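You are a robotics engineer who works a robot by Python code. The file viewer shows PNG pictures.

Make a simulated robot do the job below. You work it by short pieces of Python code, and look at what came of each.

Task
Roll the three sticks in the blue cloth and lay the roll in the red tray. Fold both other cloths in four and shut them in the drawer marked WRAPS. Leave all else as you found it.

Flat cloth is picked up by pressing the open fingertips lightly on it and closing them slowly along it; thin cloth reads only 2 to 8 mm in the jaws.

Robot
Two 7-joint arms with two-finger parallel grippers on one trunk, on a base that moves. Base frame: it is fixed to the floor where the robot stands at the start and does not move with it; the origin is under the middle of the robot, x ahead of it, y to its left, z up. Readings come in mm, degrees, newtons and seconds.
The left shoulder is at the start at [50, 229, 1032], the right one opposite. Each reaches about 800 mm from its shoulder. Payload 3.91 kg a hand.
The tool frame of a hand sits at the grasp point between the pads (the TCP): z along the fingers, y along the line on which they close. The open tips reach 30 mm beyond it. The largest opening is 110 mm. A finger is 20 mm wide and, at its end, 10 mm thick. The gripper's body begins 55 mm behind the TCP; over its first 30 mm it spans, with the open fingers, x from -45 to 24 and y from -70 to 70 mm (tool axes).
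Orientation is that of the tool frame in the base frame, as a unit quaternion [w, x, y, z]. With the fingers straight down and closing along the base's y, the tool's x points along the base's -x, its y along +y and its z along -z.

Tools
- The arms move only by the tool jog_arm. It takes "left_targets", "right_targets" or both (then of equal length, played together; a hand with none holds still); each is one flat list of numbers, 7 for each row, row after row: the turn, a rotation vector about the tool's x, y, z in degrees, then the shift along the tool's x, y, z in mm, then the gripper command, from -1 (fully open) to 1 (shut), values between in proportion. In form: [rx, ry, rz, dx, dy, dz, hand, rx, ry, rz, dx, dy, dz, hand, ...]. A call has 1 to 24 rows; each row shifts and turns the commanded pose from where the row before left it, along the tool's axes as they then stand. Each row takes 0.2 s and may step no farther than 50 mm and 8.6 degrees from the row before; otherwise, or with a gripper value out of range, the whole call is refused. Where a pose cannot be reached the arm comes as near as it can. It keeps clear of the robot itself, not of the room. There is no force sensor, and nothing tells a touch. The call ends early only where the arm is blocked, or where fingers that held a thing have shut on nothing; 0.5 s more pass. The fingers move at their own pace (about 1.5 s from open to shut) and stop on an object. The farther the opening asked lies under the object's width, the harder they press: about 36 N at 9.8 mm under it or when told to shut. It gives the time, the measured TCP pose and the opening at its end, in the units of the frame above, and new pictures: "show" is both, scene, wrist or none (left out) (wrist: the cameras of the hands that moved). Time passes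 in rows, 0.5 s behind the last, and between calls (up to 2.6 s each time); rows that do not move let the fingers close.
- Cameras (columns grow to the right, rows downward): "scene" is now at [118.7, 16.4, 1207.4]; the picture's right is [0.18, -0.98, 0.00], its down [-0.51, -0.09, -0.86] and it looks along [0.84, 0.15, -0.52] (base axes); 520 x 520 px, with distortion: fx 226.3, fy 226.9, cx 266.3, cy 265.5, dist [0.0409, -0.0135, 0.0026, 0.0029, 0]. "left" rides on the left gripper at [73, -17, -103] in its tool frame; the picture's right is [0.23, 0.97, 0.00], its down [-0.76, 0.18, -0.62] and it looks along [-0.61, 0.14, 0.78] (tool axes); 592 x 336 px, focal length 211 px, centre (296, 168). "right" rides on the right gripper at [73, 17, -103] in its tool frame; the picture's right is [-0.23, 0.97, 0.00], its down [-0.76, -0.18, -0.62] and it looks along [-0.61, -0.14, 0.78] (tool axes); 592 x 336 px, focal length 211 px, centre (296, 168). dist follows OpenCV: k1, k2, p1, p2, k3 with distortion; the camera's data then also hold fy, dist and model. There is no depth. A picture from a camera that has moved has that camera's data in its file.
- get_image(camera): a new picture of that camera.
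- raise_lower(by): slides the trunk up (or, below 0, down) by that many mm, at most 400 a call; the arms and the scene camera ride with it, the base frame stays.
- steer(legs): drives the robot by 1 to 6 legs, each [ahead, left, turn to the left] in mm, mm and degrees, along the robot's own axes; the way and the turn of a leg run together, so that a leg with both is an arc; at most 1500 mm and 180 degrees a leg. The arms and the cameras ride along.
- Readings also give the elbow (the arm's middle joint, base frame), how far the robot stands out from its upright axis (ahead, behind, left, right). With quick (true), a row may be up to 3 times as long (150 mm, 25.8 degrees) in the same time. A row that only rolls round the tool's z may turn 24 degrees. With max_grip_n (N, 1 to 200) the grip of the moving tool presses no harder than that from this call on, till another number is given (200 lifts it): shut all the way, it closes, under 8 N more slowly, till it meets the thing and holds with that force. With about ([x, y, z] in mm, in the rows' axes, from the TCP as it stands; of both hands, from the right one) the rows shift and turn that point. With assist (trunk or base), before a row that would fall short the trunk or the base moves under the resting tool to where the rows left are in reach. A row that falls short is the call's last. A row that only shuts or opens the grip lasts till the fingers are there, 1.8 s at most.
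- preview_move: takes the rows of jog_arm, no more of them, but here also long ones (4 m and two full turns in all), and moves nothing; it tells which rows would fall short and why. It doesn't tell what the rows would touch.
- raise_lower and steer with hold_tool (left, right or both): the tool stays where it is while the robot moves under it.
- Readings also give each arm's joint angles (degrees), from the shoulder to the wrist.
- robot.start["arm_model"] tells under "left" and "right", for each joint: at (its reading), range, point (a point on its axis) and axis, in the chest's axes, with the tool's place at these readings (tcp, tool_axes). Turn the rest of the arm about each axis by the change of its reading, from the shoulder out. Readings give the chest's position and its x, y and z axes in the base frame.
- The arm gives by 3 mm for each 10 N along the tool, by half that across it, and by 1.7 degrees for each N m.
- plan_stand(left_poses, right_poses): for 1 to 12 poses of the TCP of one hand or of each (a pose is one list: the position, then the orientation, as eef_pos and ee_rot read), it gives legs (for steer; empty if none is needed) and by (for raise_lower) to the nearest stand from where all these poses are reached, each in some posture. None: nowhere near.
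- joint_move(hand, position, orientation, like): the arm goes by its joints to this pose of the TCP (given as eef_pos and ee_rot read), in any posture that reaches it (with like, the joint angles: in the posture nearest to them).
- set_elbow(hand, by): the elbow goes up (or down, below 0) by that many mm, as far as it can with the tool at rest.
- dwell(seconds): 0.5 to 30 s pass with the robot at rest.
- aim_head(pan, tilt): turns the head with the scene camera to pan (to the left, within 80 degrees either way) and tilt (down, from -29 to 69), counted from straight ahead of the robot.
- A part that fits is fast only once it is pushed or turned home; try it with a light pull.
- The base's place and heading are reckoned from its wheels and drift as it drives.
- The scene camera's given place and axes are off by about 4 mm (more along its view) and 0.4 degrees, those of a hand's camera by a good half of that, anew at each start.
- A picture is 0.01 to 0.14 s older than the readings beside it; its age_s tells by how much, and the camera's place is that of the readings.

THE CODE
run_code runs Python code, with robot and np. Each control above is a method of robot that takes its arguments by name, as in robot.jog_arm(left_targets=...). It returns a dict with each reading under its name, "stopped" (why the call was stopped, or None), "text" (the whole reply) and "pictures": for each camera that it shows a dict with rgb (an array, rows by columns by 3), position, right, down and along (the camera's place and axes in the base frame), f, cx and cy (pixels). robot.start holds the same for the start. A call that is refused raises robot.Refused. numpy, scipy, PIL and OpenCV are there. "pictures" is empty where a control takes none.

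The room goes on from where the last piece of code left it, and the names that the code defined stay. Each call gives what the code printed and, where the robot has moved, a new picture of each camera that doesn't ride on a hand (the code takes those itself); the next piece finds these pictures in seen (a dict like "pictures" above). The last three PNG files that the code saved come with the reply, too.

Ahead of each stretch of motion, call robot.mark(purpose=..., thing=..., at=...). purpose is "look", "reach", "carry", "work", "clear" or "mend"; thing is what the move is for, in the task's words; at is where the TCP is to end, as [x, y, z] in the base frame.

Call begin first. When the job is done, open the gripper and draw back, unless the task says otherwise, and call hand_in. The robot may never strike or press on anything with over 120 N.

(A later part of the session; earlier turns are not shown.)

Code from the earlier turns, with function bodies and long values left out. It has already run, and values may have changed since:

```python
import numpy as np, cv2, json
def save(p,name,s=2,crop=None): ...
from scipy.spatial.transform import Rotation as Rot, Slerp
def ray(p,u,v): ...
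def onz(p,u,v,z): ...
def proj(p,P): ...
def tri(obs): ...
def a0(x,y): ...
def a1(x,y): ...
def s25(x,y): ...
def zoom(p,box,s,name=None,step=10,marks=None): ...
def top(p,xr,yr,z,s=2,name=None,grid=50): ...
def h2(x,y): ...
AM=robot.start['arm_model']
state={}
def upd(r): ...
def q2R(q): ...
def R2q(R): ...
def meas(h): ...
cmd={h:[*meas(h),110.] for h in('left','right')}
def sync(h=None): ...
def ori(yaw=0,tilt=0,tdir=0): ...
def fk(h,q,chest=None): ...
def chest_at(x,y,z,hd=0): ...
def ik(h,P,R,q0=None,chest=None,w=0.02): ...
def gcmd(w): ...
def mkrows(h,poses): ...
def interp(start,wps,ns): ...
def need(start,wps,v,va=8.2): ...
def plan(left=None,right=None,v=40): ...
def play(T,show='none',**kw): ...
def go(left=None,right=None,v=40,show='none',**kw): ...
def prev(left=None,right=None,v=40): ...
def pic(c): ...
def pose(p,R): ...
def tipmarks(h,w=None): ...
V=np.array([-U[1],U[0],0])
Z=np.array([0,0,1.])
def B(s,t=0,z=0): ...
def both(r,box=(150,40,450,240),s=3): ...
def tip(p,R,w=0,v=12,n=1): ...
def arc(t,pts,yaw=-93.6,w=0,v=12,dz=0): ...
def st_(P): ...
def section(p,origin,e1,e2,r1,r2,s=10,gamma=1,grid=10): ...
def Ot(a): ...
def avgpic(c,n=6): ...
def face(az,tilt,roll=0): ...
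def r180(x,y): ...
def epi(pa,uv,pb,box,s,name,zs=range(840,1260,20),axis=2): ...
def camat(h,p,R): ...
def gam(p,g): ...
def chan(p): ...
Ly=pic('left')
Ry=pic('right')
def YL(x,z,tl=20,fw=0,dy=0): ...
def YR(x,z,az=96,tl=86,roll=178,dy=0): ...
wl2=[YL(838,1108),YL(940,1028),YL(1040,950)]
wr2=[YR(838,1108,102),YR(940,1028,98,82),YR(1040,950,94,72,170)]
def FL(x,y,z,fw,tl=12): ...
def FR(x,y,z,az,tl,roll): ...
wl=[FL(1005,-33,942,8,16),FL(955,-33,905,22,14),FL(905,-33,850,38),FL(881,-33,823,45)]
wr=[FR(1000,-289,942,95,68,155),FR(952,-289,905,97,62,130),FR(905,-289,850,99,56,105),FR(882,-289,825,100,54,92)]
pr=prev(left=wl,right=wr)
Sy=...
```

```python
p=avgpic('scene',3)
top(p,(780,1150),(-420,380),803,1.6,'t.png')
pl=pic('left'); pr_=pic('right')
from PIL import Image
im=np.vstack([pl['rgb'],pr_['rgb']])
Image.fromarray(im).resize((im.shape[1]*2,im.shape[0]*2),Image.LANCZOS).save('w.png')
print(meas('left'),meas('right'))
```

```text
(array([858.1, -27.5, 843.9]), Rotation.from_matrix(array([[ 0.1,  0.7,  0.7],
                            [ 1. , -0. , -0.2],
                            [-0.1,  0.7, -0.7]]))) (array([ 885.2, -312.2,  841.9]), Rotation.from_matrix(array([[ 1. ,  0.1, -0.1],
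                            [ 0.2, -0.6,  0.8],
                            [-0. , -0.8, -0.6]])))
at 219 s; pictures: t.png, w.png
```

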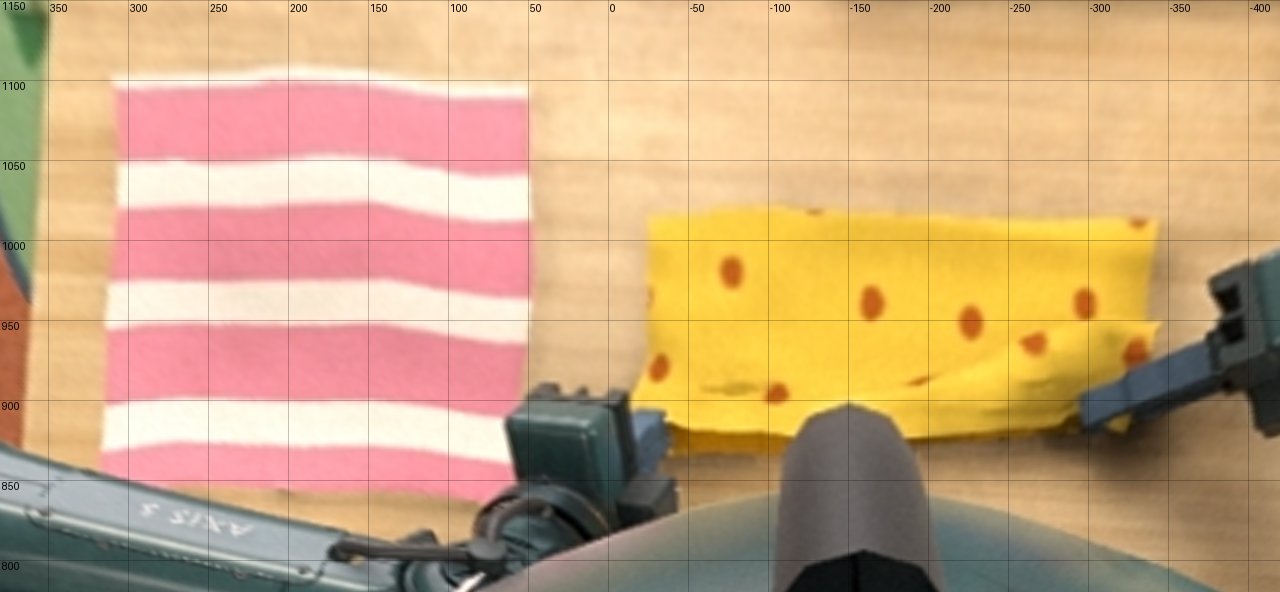

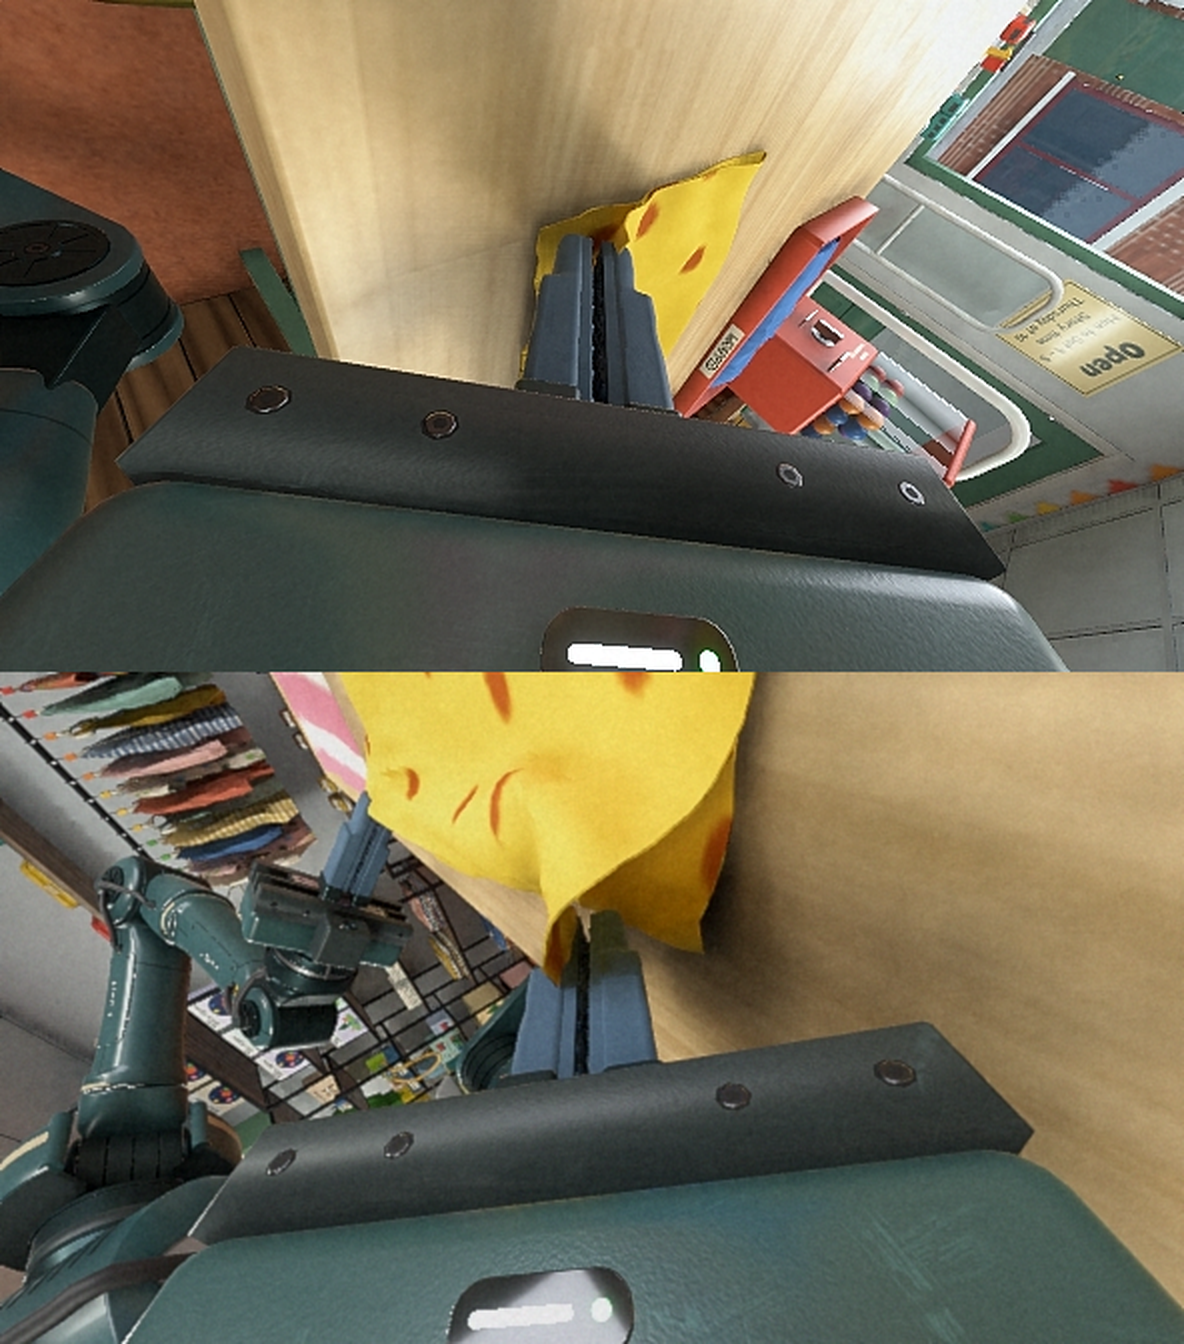

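```python
print(onz(pr_,351,139,803))
robot.mark(purpose='work',thing='yellow cloth',at=[848,-28,842])
r=go(left=[FL(871,-33,821,45)],right=[FR(874,-306,823,100,54,92)],show='both')
print(r['stopped'],meas('left')[0],cmd['left'][0],meas('right')[0],cmd['right'][0])
p=avgpic('scene',2)
top(p,(780,1100),(-420,80),803,2.4,'t.png')
both(r,(150,0,450,240),3)
```

```text
[ 880.1 -320.2  803. ]
left at [848.2 -30.8 843.3] err [-2.1 -4.   1.6] rot err 0.7 w 1.9 q [48, 44, -112, 134, -16, -79, 16] elbow [772.1, 298.1, 1045.1]
right at [ 876.9 -325.5  841.3] err [-1.3  4.4  0.7] rot err 0.5 w 1.9 q [56, 66, -98, 102, -44, 45, -13] elbow [718.9, -637.2, 1125.9]
None [848.2 -30.8 843.3] [850.3 -26.8 841.7] [ 876.9 -325.5  841.3] [ 878.2 -329.9  840.6]
at 220 s; pictures: scene, t.png, w.png
```

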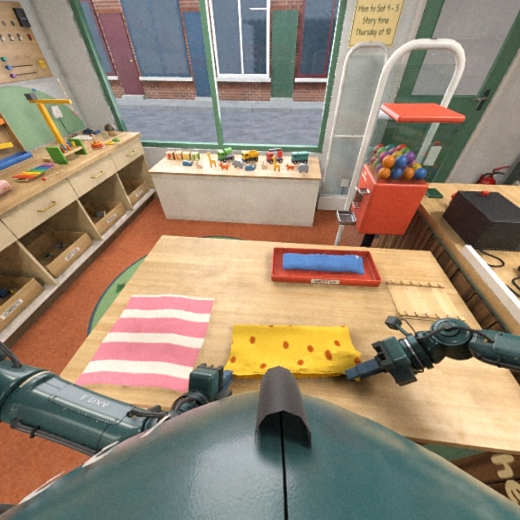

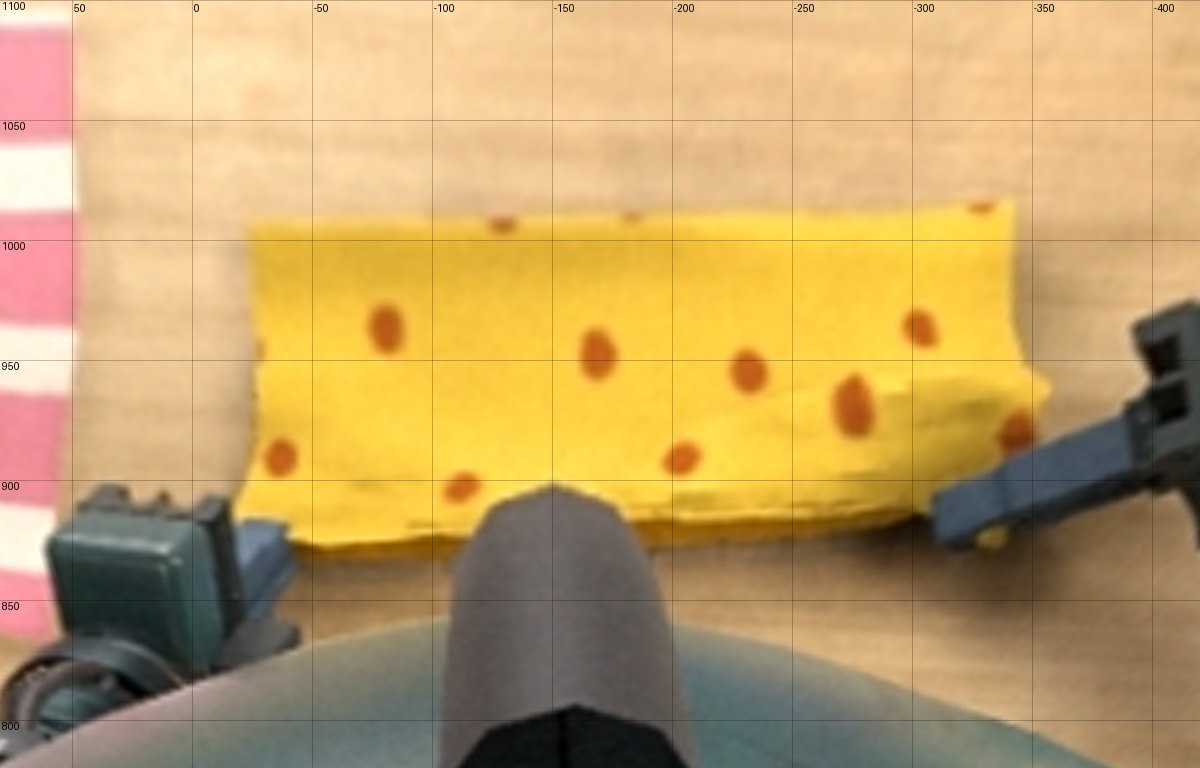

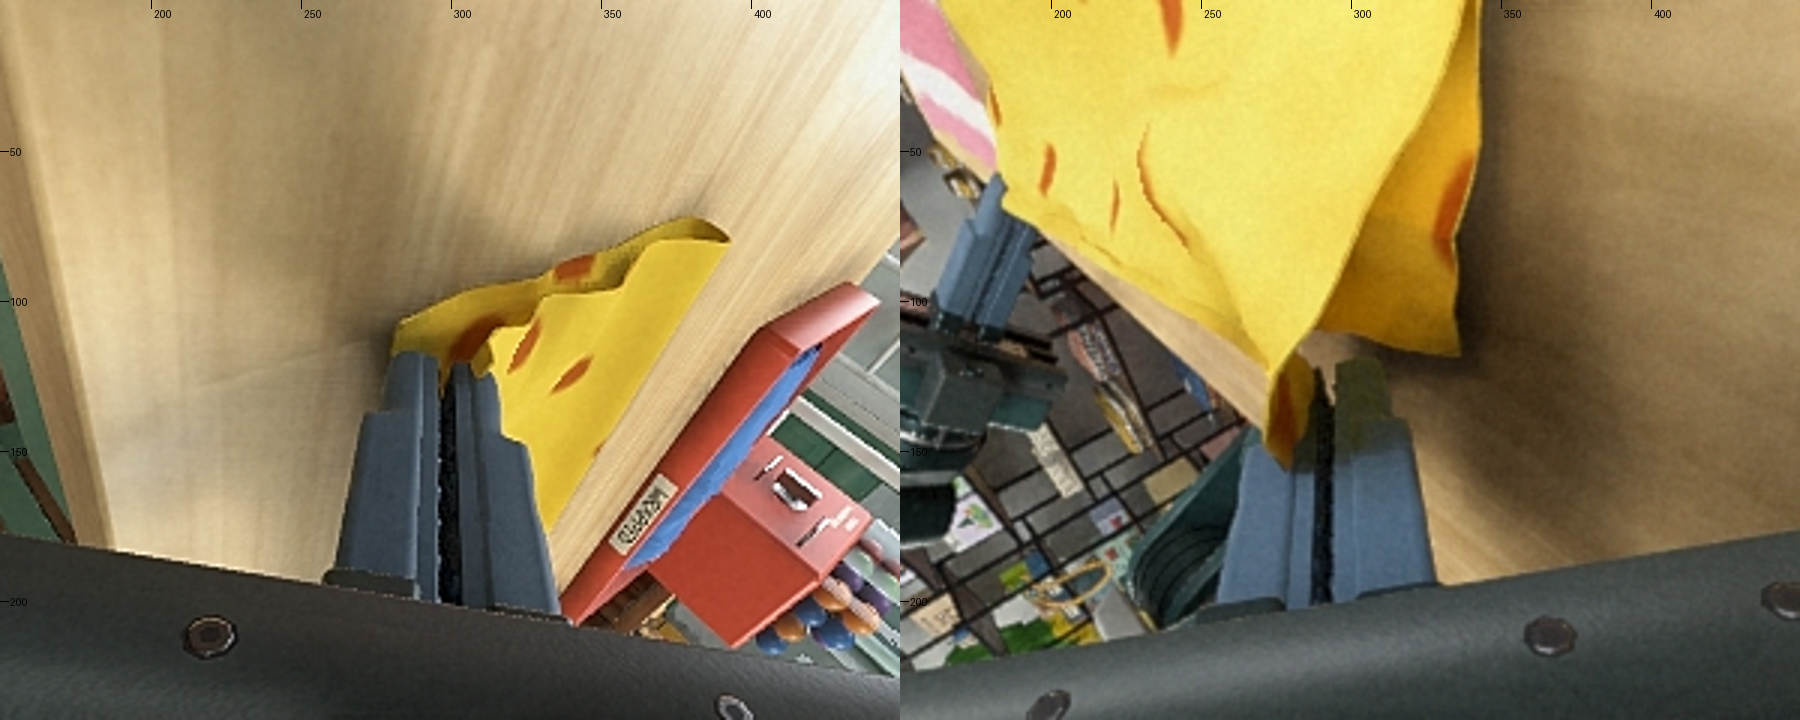

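```python
robot.mark(purpose='clear',thing='yellow cloth',at=[815,-20,890])
PL,RL=cmd['left'][0].copy(),cmd['left'][1]; PR,RR=cmd['right'][0].copy(),cmd['right'][1]
r=go(left=[(PL+[0,-2,0],RL,17,10,2),(PL+[-22,3,10],RL,20,12),(PL+[-40,12,55],RL,30,25)],
     right=[(PR+[0,2,0],RR,17,10,2),(PR+[0,-26,6],RR,20,12),(PR+[0,-55,55],RR,30,25)],show='both')
p=avgpic('scene',2)
top(p,(780,1100),(-420,80),803,2.4,'t.png')
both(r,(150,0,450,240),3)
print({k:v for k,v in state.items() if 'eef' not in k and 'rot' not in k})
print(AM['left']['range'],AM['right']['range'])
```

```text
left at [824.  -23.1 857.1] err [ 13.7  -8.3 -39.6] rot err 0.1 w 23.2 q [47, 45, -115, 139, -19, -84, 16] elbow [764.7, 304.0, 1043.9]
right at [ 877.8 -365.6  862.7] err [ -0.4  19.3 -32.9] rot err 0.3 w 23.2 q [57, 72, -96, 103, -42, 51, -15] elbow [696.0, -651.1, 1144.9]
{'stopped': None, 'time_s': 221.5, 'left_width': 23.2, 'left_joint angles': [46.6, 45.3, -114.9, 139.1, -19.3, -84.3, 16.3], 'left_elbow': [764.7, 304.0, 1043.9], 'right_width': 23.2, 'right_joint angles': [56.9, 72.3, -95.7, 102.7, -42.2, 50.7, -14.7], 'right_elbow': [696.0, -651.1, 1144.9], 'trunk travel left (down, up)': [-429.0, 74.0], 'robot x, y, heading': [550.0, -135.3, -0.1], 'stands out': [440.0, 300.0, 510.0, 580.0], 'chest position': [552.3, -132.6, 1208.6], 'chest axes': [[1.0, -0.0006, 0.0001], [0.0006, 1.0, 0.0], [-0.0001, 0.0, 1.0]], 'head pan, tilt': [2.1, 44.0], "right joints allow a turn about the tool's z of": [200.0, -160.0], "left joints allow a turn about the tool's z of": [220.0, -20.0], 'stopped in row 7 (right hand)': 'the held thing left the tool; the commanded pose is now the measured one', 'left hand out of reach, approached as far as the arm can': "row 6 (row 6: the arm would meet the robot's body; short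 by 11.0 mm and 0.0 degrees)"}
[[-66.0, 170.0], [-23.0, 147.0], [-147.0, 147.0], [2.0, 144.0], [-164.0, 164.0], [-115.0, 115.0], [-172.0, 172.0]] [[-66.0, 170.0], [-23.0, 147.0], [-147.0, 147.0], [2.0, 144.0], [-164.0, 164.0], [-115.0, 115.0], [-172.0, 172.0]]
at 222 s; pictures: scene, t.png, w.png
```

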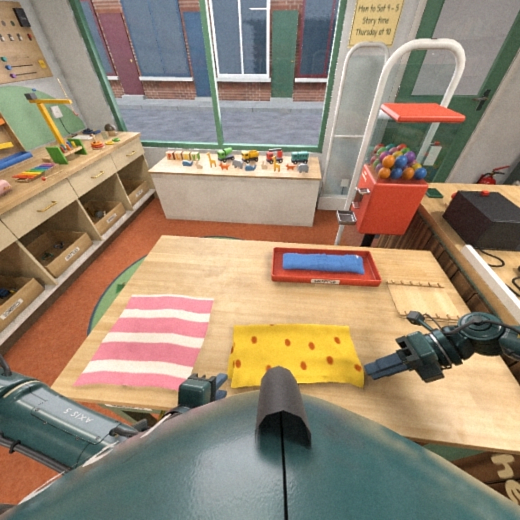

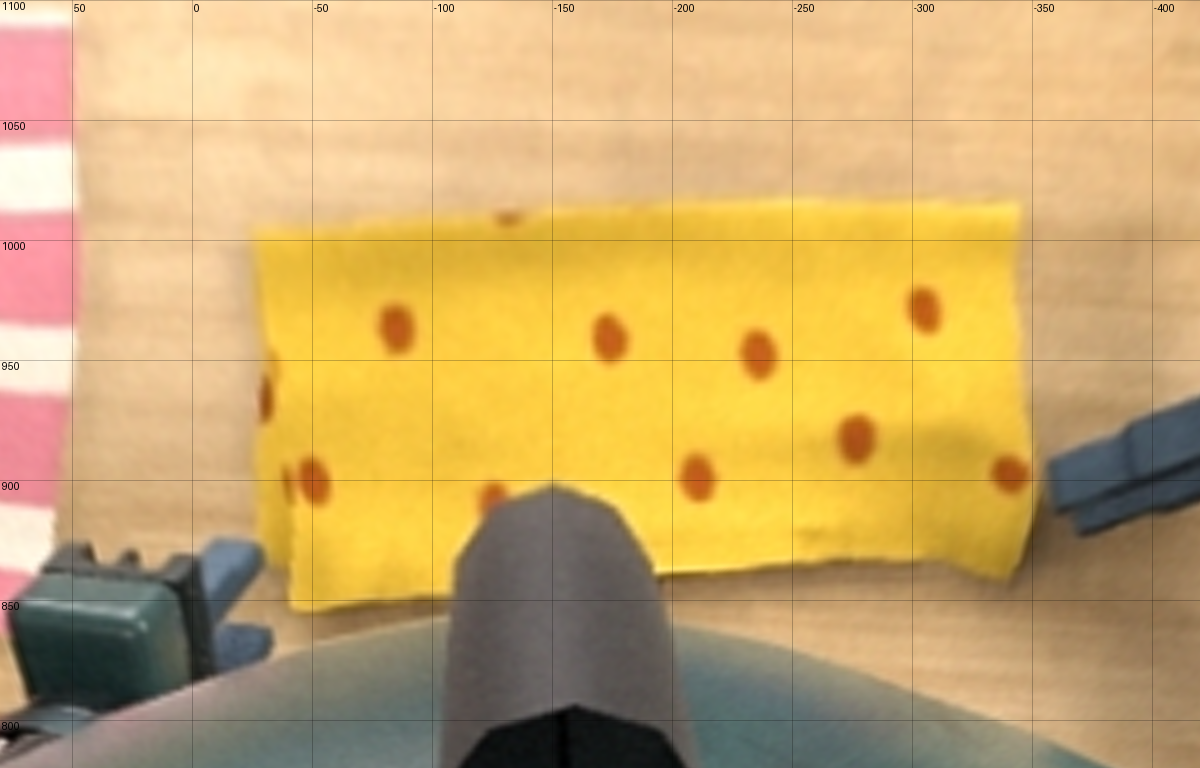

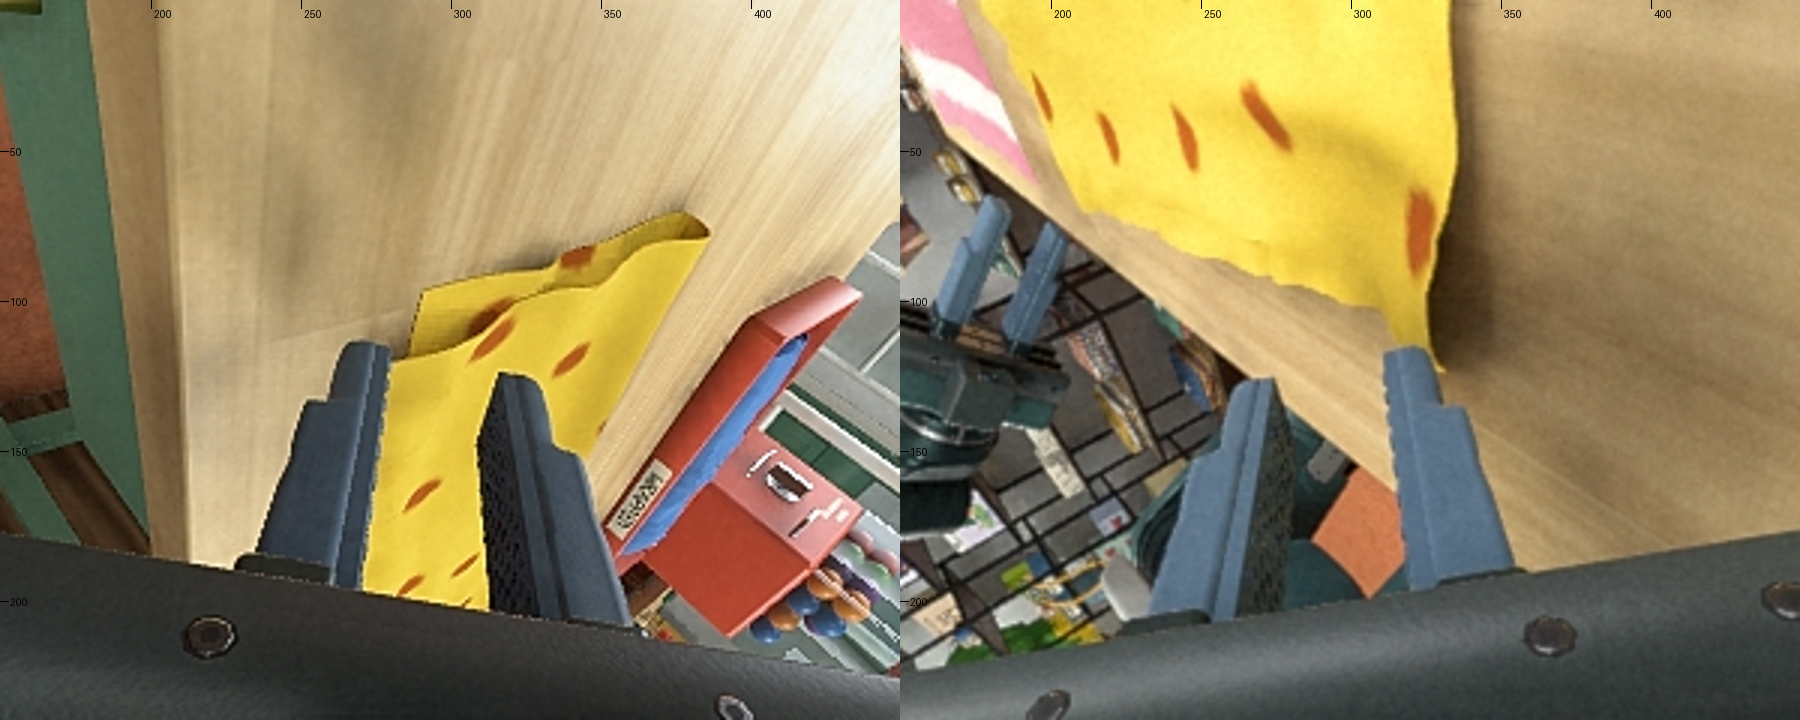

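```python
sync()
print(AM['left']['point'],AM['left']['tcp'])
print(robot.start['chest position'],robot.start['stands out'])
def T(h,p,R,ch,q0s):
    out=[]
    for q0 in q0s:
        q,e,el=ik(h,np.array(p,float)-R.apply([0,0,30]),R,q0=q0,chest=ch)
        out.append((np.round(q).astype(int).tolist(),round(e,1),np.round(el).astype(int).tolist()))
    return out
qL=[[47,45,-115,100,-19,-60,16],[47,45,-90,90,-60,-60,-60],[47,45,-90,90,60,-60,90]]
qR=[[57,72,-96,100,-42,51,-15],[57,60,-96,90,-90,60,90],[57,60,-96,90,-90,60,-90]]
ch=chest_at(552,60,1209)
for yaw in (0,-45,-90,-135,-180):
    print('L',yaw,T('left',(967,200,803),ori(yaw),ch,qL[:1]))
for yaw in (0,-45,-90,-135,-180,-225,-270,-315):
    print('R',yaw,T('right',(967,0,803),ori(yaw),ch,qR))
pl=pic('left'); Image.fromarray(pl['rgb']).resize((1184,672)).save('w.png')
```

```text
[[50.0, 164.6, 0.0], [50.0, 229.0, 0.0], [108.7, 300.1, 12.3], [260.6, 453.0, 44.3], [328.5, 384.0, 60.0], [438.1, 213.9, 85.7], [438.4, 214.2, 30.7]] [439.0, 214.9, -104.2]
[-0.1, -0.1, 1031.8] [490.0, 300.0, 520.0, 490.0]
L 0 [([51, 36, -74, 101, 58, -88, 61], np.float64(0.0), [808, 454, 1046])]
L -45 [([57, 37, -82, 101, 62, -83, 19], np.float64(0.0), [821, 459, 1069])]
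L -90 [([62, 37, -88, 101, 65, -80, -24], np.float64(0.0), [830, 460, 1086])]
L -135 [([66, 37, -93, 101, 67, -77, -68], np.float64(0.0), [837, 460, 1100])]
L -180 [([69, 37, -98, 101, 69, -74, -112], np.float64(0.0), [844, 459, 1113])]
R 0 [([84, 19, -117, 95, -99, 62, -101], np.float64(0.0), [898, -255, 1167]), ([94, 19, -146, 90, -13, 17, 171], np.float64(123.0), [899, -260, 1215]), ([72, 23, -102, 95, -108, 73, -104], np.float64(0.0), [880, -272, 1117])]
R -45 [([82, 20, -115, 95, -101, 64, -56], np.float64(0.0), [895, -258, 1160]), ([60, 24, -86, 95, 62, -84, 116], np.float64(0.0), [855, -276, 1063]), ([69, 24, -98, 95, -111, 76, -60], np.float64(0.0), [874, -275, 1103])]
R -90 [([80, 21, -112, 95, -102, 66, -12], np.float64(0.0), [893, -262, 1151]), ([77, 22, -108, 95, -105, 68, -12], np.float64(0.0), [888, -266, 1138]), ([65, 24, -93, 95, -114, 79, -16], np.float64(0.0), [867, -276, 1087])]
R -135 [([78, 22, -109, 95, -104, 68, 33], np.float64(0.0), [889, -266, 1140]), ([75, 22, -105, 95, -106, 71, 32], np.float64(0.0), [885, -269, 1128]), ([61, 24, -87, 95, -118, 83, 27], np.float64(0.0), [856, -276, 1067])]
R -180 [([75, 22, -105, 95, -107, 71, 77], np.float64(0.0), [884, -270, 1127]), ([72, 23, -102, 95, -108, 73, 76], np.float64(0.0), [880, -272, 1117]), ([54, 23, -79, 95, -123, 89, 69], np.float64(0.0), [842, -273, 1041])]
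R -225 [([71, 23, -100, 95, -109, 74, 121], np.float64(0.0), [878, -273, 1111]), ([69, 24, -98, 95, -111, 76, 120], np.float64(0.0), [874, -275, 1103]), ([45, 20, -66, 95, -132, 96, 108], np.float64(0.0), [816, -259, 1003])]
R -270 [([71, 23, -100, 95, 70, -74, -14], np.float64(0.0), [877, -273, 1110]), ([65, 24, -93, 95, -114, 79, 164], np.float64(0.0), [867, -276, 1087]), ([104, 2, -146, 101, -93, 33, -171], np.float64(26.0), [907, -170, 1267])]
R -315 [([67, 24, -95, 95, 67, -78, 29], np.float64(0.0), [870, -276, 1093]), ([100, 6, -146, 83, -43, 39, 171], np.float64(56.9), [910, -188, 1247]), ([75, 22, -106, 95, -106, 71, -148], np.float64(0.0), [885, -269, 1128])]
at 222 s; pictures: w.png
```

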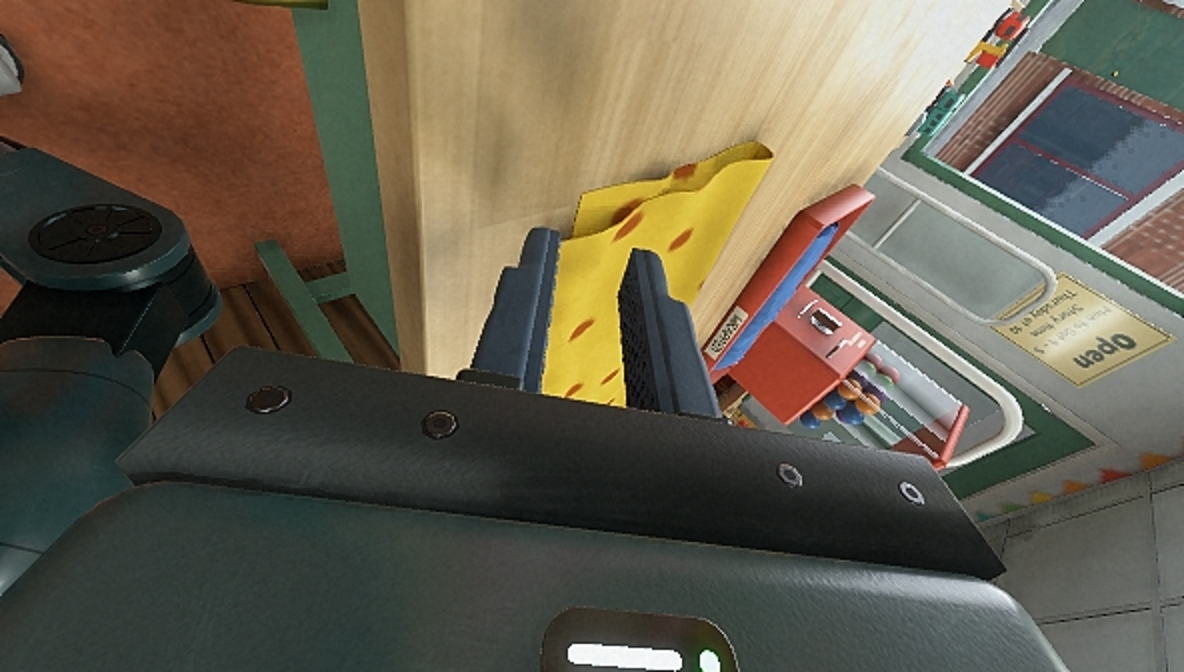

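```python
for nm,(u,v) in dict(knee=(48,114),kneefront=(95,118),hipfront=(77,190),base=(10,35)).items():
    d=ray(pl,u,v); d=d[1] if isinstance(d,tuple) else d
    for yy in (-133+60,-133+80,-133+100,-133+130):
        t=(yy-pl['position'][1])/d[1]; print(nm,yy+133,np.round(pl['position']+t*d-[550,-135,0]))
print(pl['position'])
print(robot.start['text'][:3000])
```

```text
knee 60 [170.  62. 692.]
knee 80 [174.  82. 722.]
knee 100 [179. 102. 752.]
knee 130 [185. 132. 797.]
kneefront 60 [195.  62. 710.]
kneefront 80 [196.  82. 737.]
kneefront 100 [197. 102. 764.]
kneefront 130 [198. 132. 806.]
hipfront 60 [168.  62. 775.]
hipfront 80 [173.  82. 794.]
hipfront 100 [178. 102. 812.]
hipfront 130 [185. 132. 839.]
base 60 [166.  62. 554.]
base 80 [171.  82. 603.]
base 100 [176. 102. 652.]
base 130 [184. 132. 726.]
[751.6  70.  905.6]
time_s: 0.0
left_eef_pos: [438.9, 214.9, 927.5]
left_ee_rot: [0.003, 0.0, 1.0, 0.003]
left_width: 110.0
left_joint angles: [101.8, 49.8, -89.2, 106.3, 99.7, -97.4, 57.2]
left_elbow: [261.1, 453.1, 1076.1]
right_eef_pos: [388.8, -143.5, 885.3]
right_ee_rot: [-0.002, 0.0, 1.0, 0.001]
right_width: 110.0
right_joint angles: [91.0, 42.9, -82.7, 117.1, -85.5, 96.6, -105.5]
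right_elbow: [290.1, -425.9, 1038.9]
trunk travel left (down, up): [-252.0, 251.0]
robot x, y, heading: [0.6, 3.8, 0.1]
stands out: [490.0, 300.0, 520.0, 490.0]
chest position: [-0.1, -0.1, 1031.8]
chest axes: [[1.0, 0.0, 0.0], [0.0, 1.0, 0.0], [0.0, 0.0, 1.0]]
head pan, tilt: [10.4, 31.2]
at 222 s; pictures: none, as the robot has not moved
```

```python
pr_=pic('right')
a=top(pl,(400,1100),(-600,300),200,0.9,None,100); b=top(pr_,(400,1100),(-600,300),200,0.9,None,100)
o=Image.new('RGB',(a.width*2,a.height)); o.paste(a,(0,0)); o.paste(b,(a.width,0)); o.save('t.png')
Image.fromarray(pr_['rgb']).resize((1184,672)).save('w.png')
p0=robot.start['pictures']['scene']
top(p0,(0,1300),(-500,1200),0,0.6,'s.png',100)
```

```text
at 222 s; pictures: t.png, w.png, s.png
```

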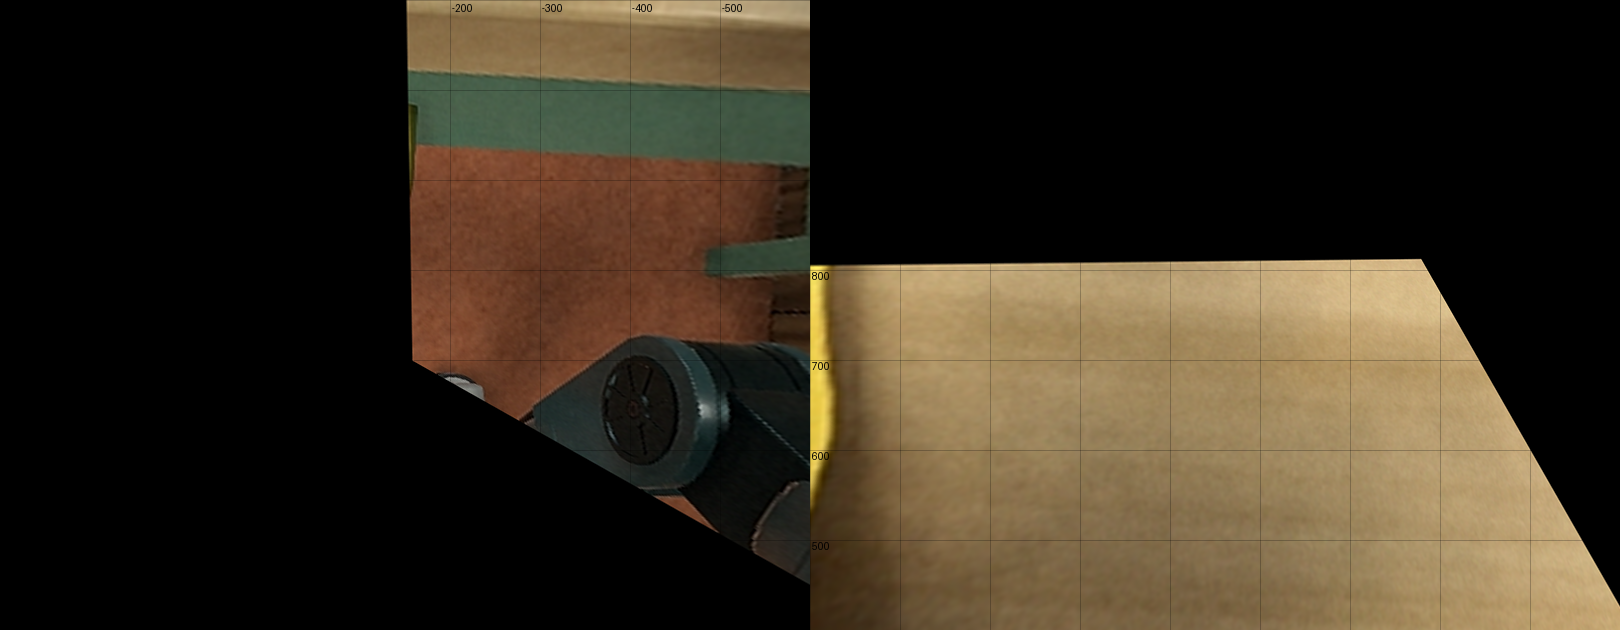

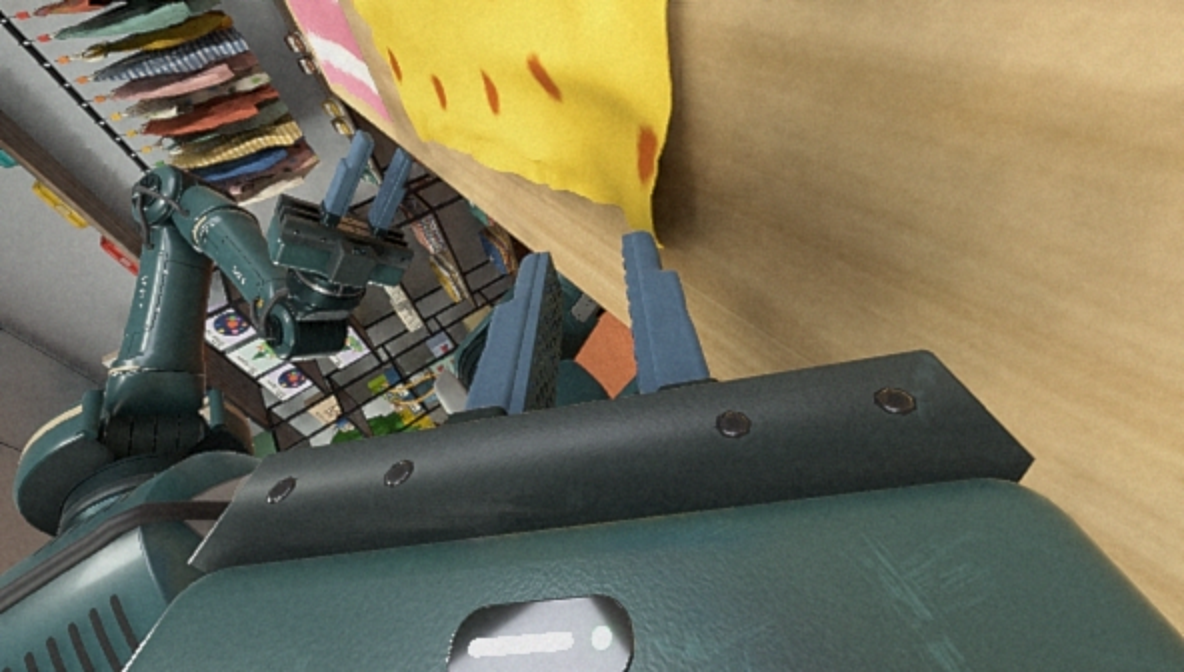

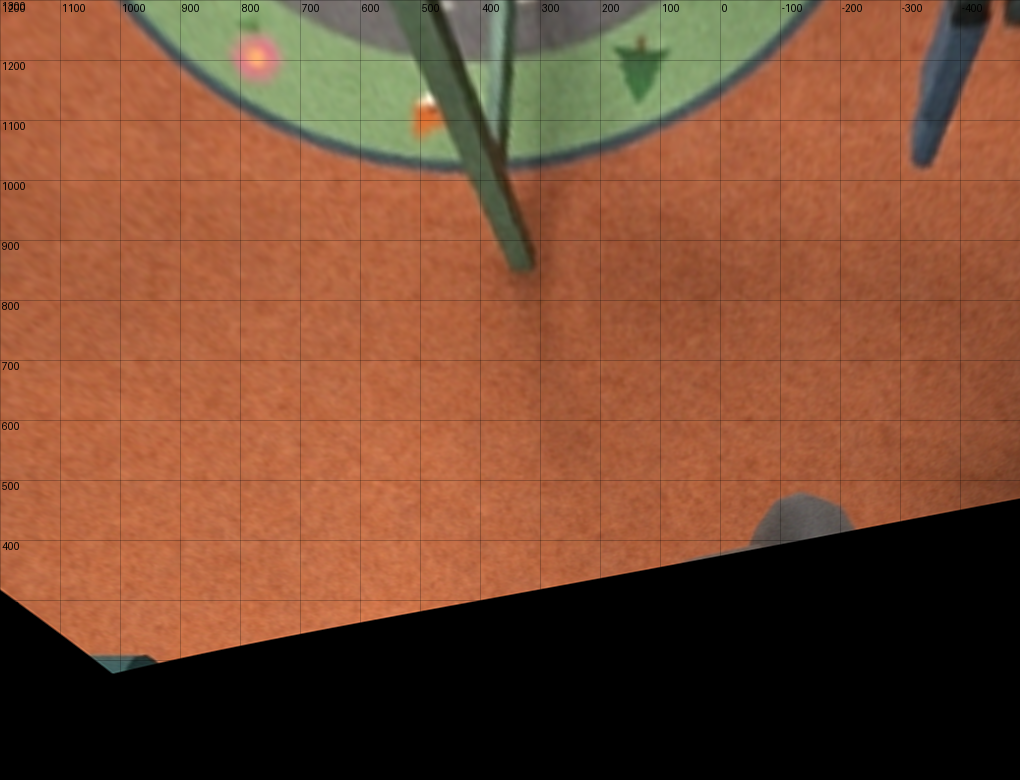

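```python
Op=ori(-181.9)
off=np.array([550-510,-135-280,0.])
Lp=np.array([853,187,905.])+off; Rp=np.array([1081,179.5,905.])+off
from scipy.spatial.transform import Slerp
def mid(Ra,Rb,t): return Slerp([0,1],Rot.concatenate([Ra,Rb]))(t)
PL,RL=cmd['left'][0].copy(),cmd['left'][1]; PR,RR=cmd['right'][0].copy(),cmd['right'][1]
Lw=[(np.array([850,-45,905.]),mid(RL,Op,.25),32,30),(Lp,Op,32,30)]
Rw=[(np.array([920,-360,905.]),mid(RR,Op,.25),32,30),(Rp,Op,32,30)]
pr=prev(Lw,Rw)
```

```text
12 rows; every row is in reach
at 222 s; pictures: scene
```

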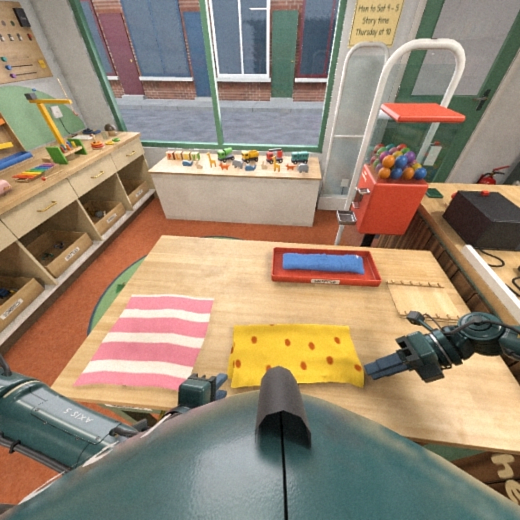

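```python
robot.mark(purpose='reach',thing='pink cloth',at=[1081,180,905])
r=go(Lw,Rw)
if not r['stopped']:
    r=upd(robot.steer(legs=[[-40,415,0]])); sync(); print(r['text'][:900])
    p=avgpic('scene',3)
    top(p,(780,1150),(-100,420),803,2.2,'t.png')
    pl=pic('left'); pr_=pic('right')
    im=np.vstack([pl['rgb'],pr_['rgb']]); Image.fromarray(im).resize((1184,1344),Image.LANCZOS).save('w.png')
```

```text
left at [ 892.8 -228.7  904.5] err [-0.2 -0.7 -0.5] rot err 0.4 w 31.0 q [83, -3, -104, 92, 82, -76, -85] elbow [908.0, 62.1, 1169.0]
right at [1121.3 -234.3  903.9] err [ 0.3  1.2 -1.1] rot err 0.5 w 31.3 q [85, 15, -106, 60, -85, 73, 46] elbow [905.0, -421.9, 1181.9]
time_s: 228.5
left_eef_pos: [854.7, 182.7, 904.2]
left_ee_rot: [-0.001, 1.0, -0.01, -0.001]
left_width: 31.0
left_joint angles: [82.8, -2.7, -104.5, 92.2, 82.1, -76.3, -85.2]
left_elbow: [866.1, 474.0, 1169.0]
right_eef_pos: [1082.2, 180.1, 903.2]
right_ee_rot: [0.001, 1.0, -0.007, -0.003]
right_width: 31.3
right_joint angles: [85.3, 14.9, -106.3, 60.1, -85.0, 72.9, 46.6]
right_elbow: [869.2, -11.0, 1182.1]
trunk travel left (down, up): [-432.0, 71.0]
robot x, y, heading: [517.0, 273.1, 0.9]
stands out: [670.0, 300.0, 300.0, 360.0]
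chest position: [512.6, 273.9, 1212.0]
chest axes: [[0.9999, 0.0133, -0.0001], [-0.0133, 0.9999, 0.0003], [0.0001, -0.0003, 1.0]]
head pan, tilt: [2.1, 44.0]
at 229 s; pictures: scene, t.png, w.png
```

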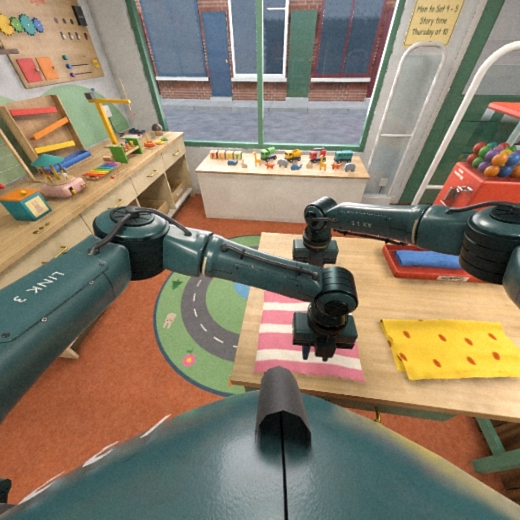

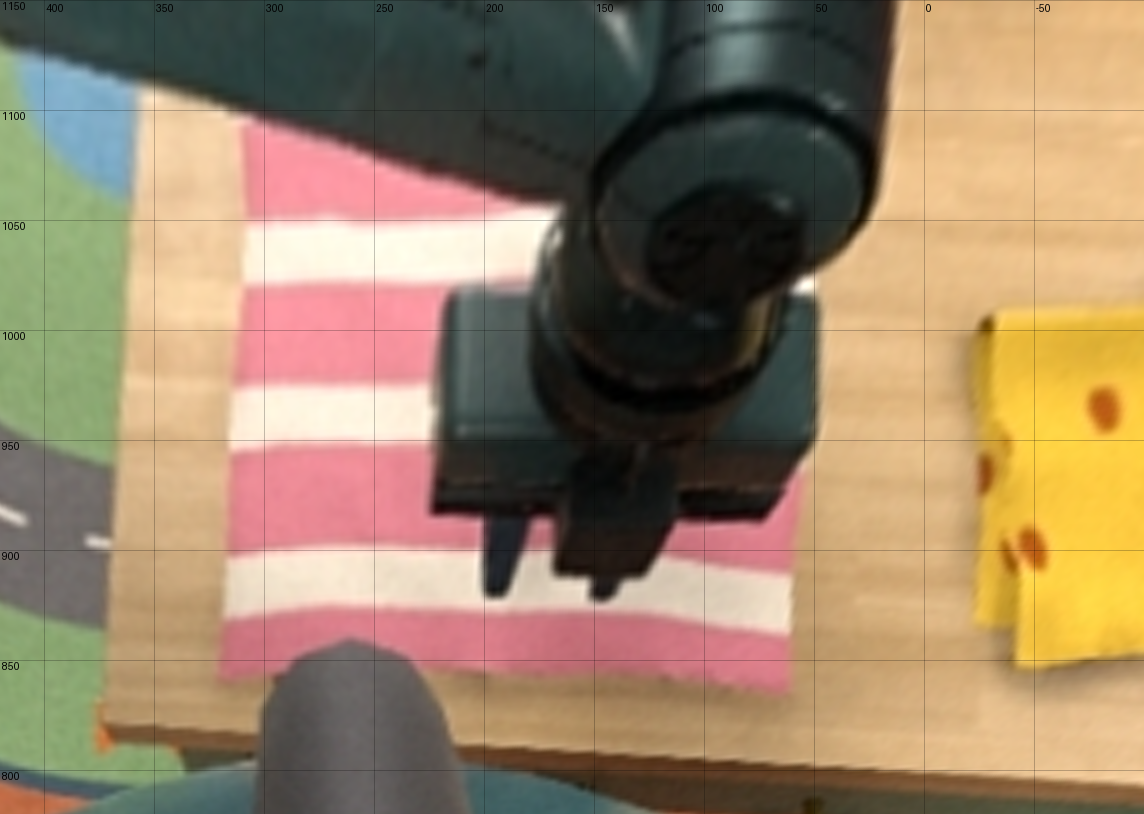

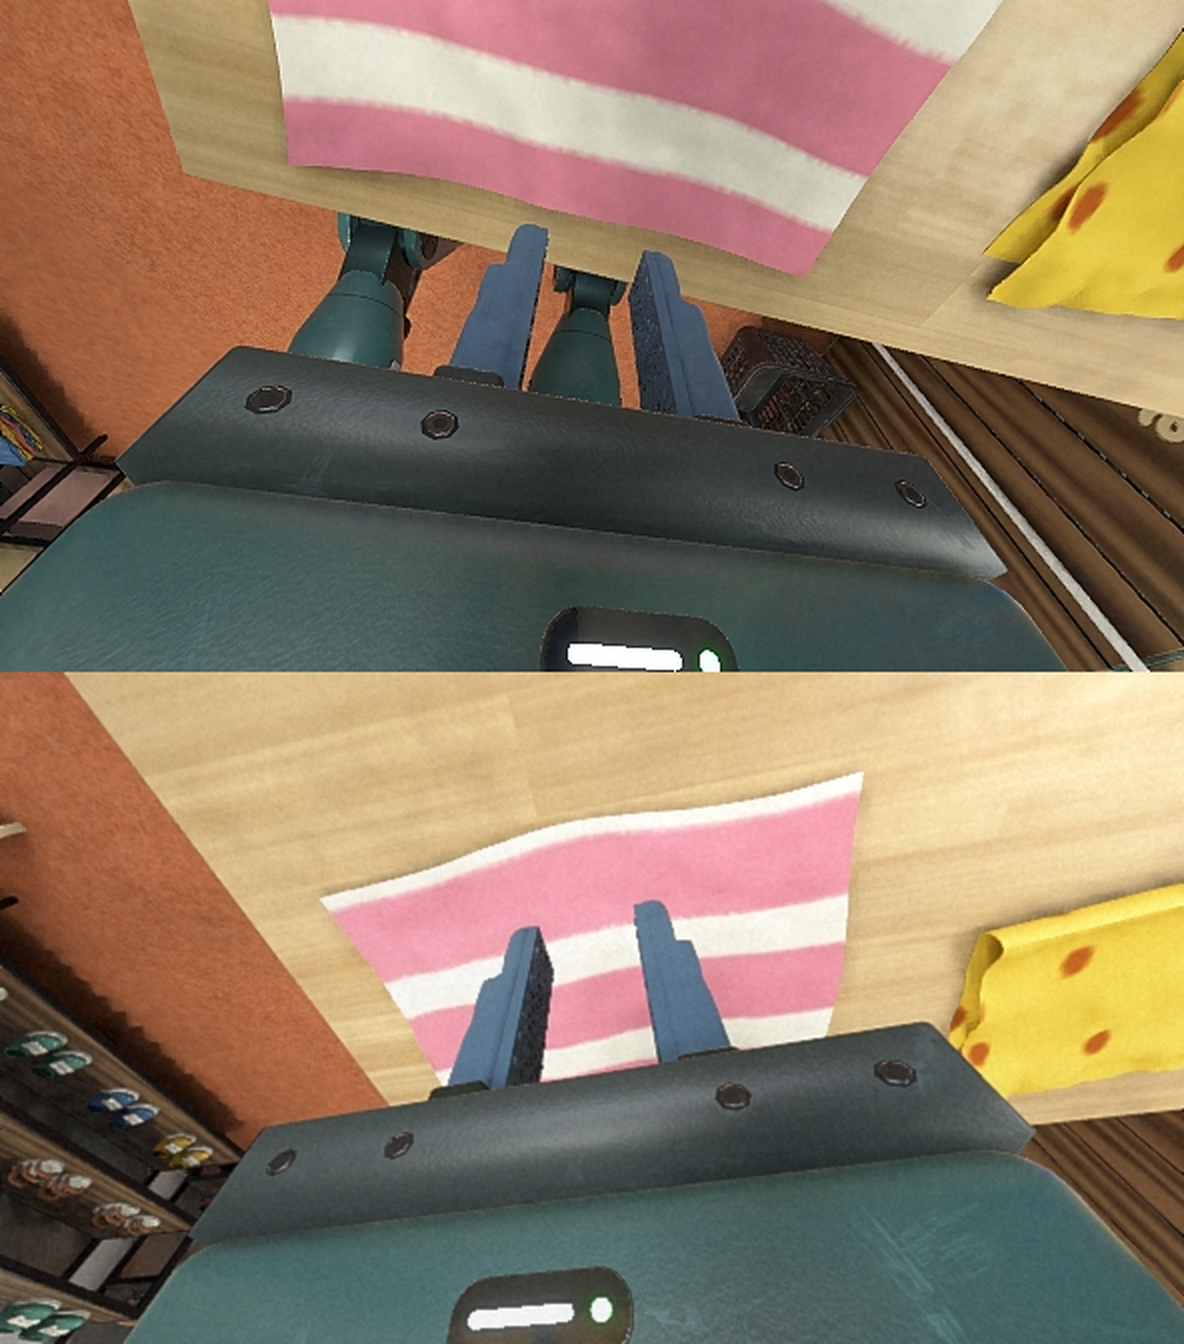

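```python
for nm,p_,u,v in [('NL',pl,289,165),('NR',pl,804,277),('FL',pr_,321,899-672),('FR',pr_,863,772-672),('nmid',pl,560,203),('fmid',pr_,590,818-672),('tab',pl,184,172),('yl_low',pl,984,254),('yl_top',pl,987,299)]:
    print(nm,np.round(onz(p_,u/2-.25,v/2-.25,803),1))
def atx(p_,u,v,x):
    d=ray(p_,u,v); d=d[1] if isinstance(d,tuple) else d
    t=(x-p_['position'][0])/d[0]; return p_['position']+t*d
for nm,u,v in [('Lk out',338,232),('Lk in',420,245),('Rk in',553,283),('Rk out',627,290),('Lthigh',290,352),('Rthigh',620,400)]:
    print(nm,np.round(atx(pl,u/2,v/2,515+175)-[515,273,0]),np.round(atx(pl,u/2,v/2,515+120)-[515,273,0]))
top(pl,(800,950),(0,380),803,3,'a.png'); top(pr_,(950,1150),(0,380),803,3,'b.png')
```

```text
NL [839.4 324.7 803. ]
NR [833.9  58.4 803. ]
FL [1100.2  317.9  803. ]
FR [1094.    58.2  803. ]
nmid [847.5 197.8 803. ]
fmid [1104.5  175.5  803. ]
tab [825.7 374.1 803. ]
yl_low [866.7 -28.5 803. ]
yl_top [842.3 -52.3 803. ]
Lk out [175. 143. 600.] [120. 194. 506.]
Lk in [175.  62. 596.] [120.  94. 501.]
Rk in [175. -82. 624.] [120. -84. 535.]
Rk out [ 175. -164.  611.] [ 120. -184.  519.]
Lthigh [175.  96. 778.] [120. 136. 725.]
Rthigh [ 175. -147.  778.] [ 120. -164.  725.]
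at 229 s; pictures: a.png, b.png
```

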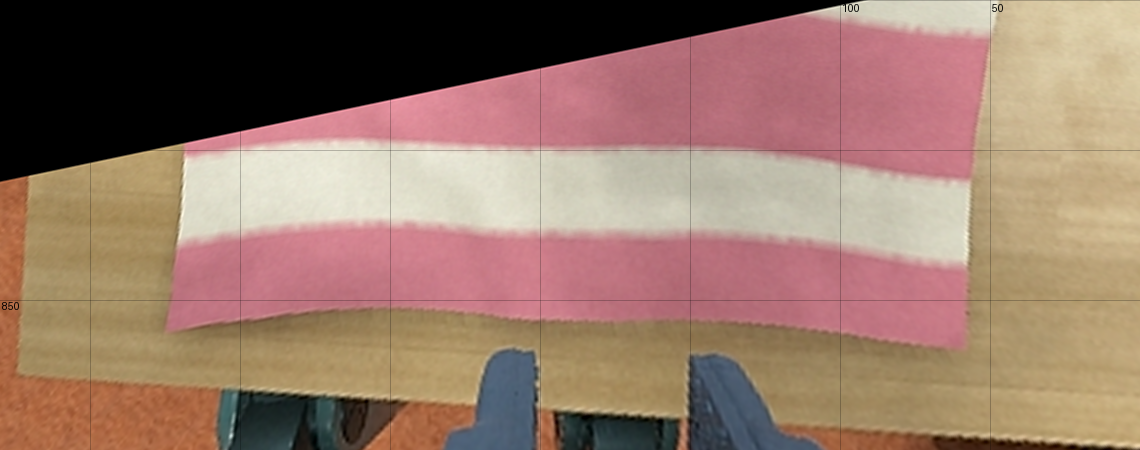

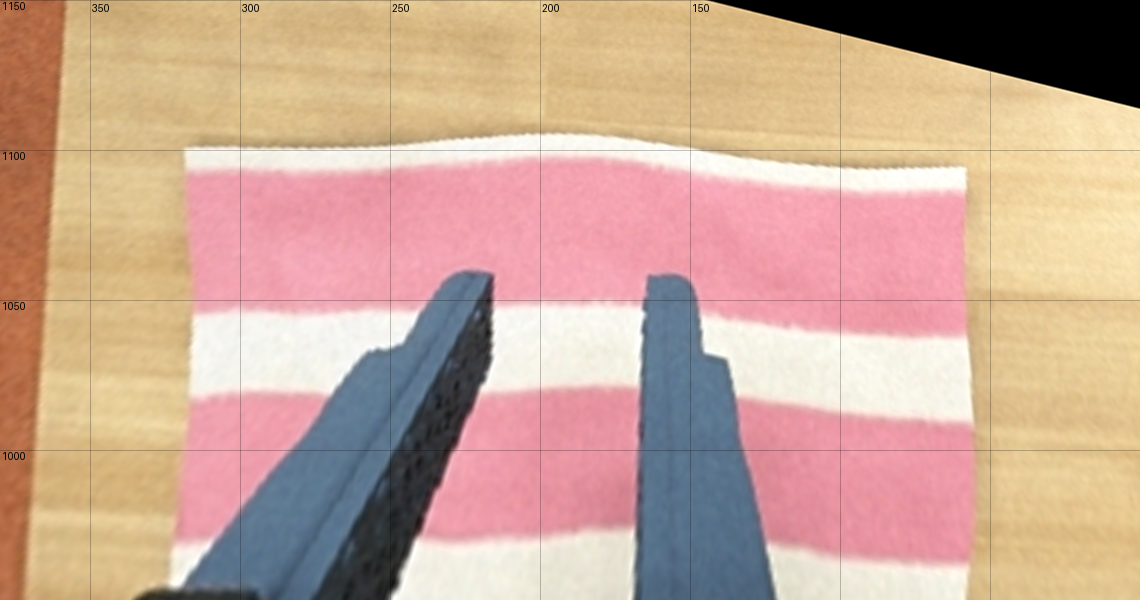

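```python
Op=ori(-180.9)
robot.mark(purpose='reach',thing='pink cloth',at=[1083,188,830])
r=go(left=[([851.5,191.5,845],Op,32,30),([851.5,191.5,831.3],Op,32,7),(None,None,32,10,1)],
     right=[([1082.5,188,845],Op,32,30),([1082.5,188,830],Op,32,7),(None,None,32,10,1)],show='wrist')
both(r,(150,0,450,240),3)
```

```text
left at [851.3 191.8 834.1] err [-0.2  0.3  2.8] rot err 0.3 w 31.0 q [75, -3, -110, 88, 75, -71, -86] elbow [856.9, 473.0, 1128.1]
right at [1082.6  188.9  831.2] err [0.1 0.9 1.2] rot err 0.2 w 31.3 q [77, 10, -108, 50, -87, 67, 44] elbow [865.9, 16.0, 1137.9]
at 230 s; pictures: scene, w.png
```

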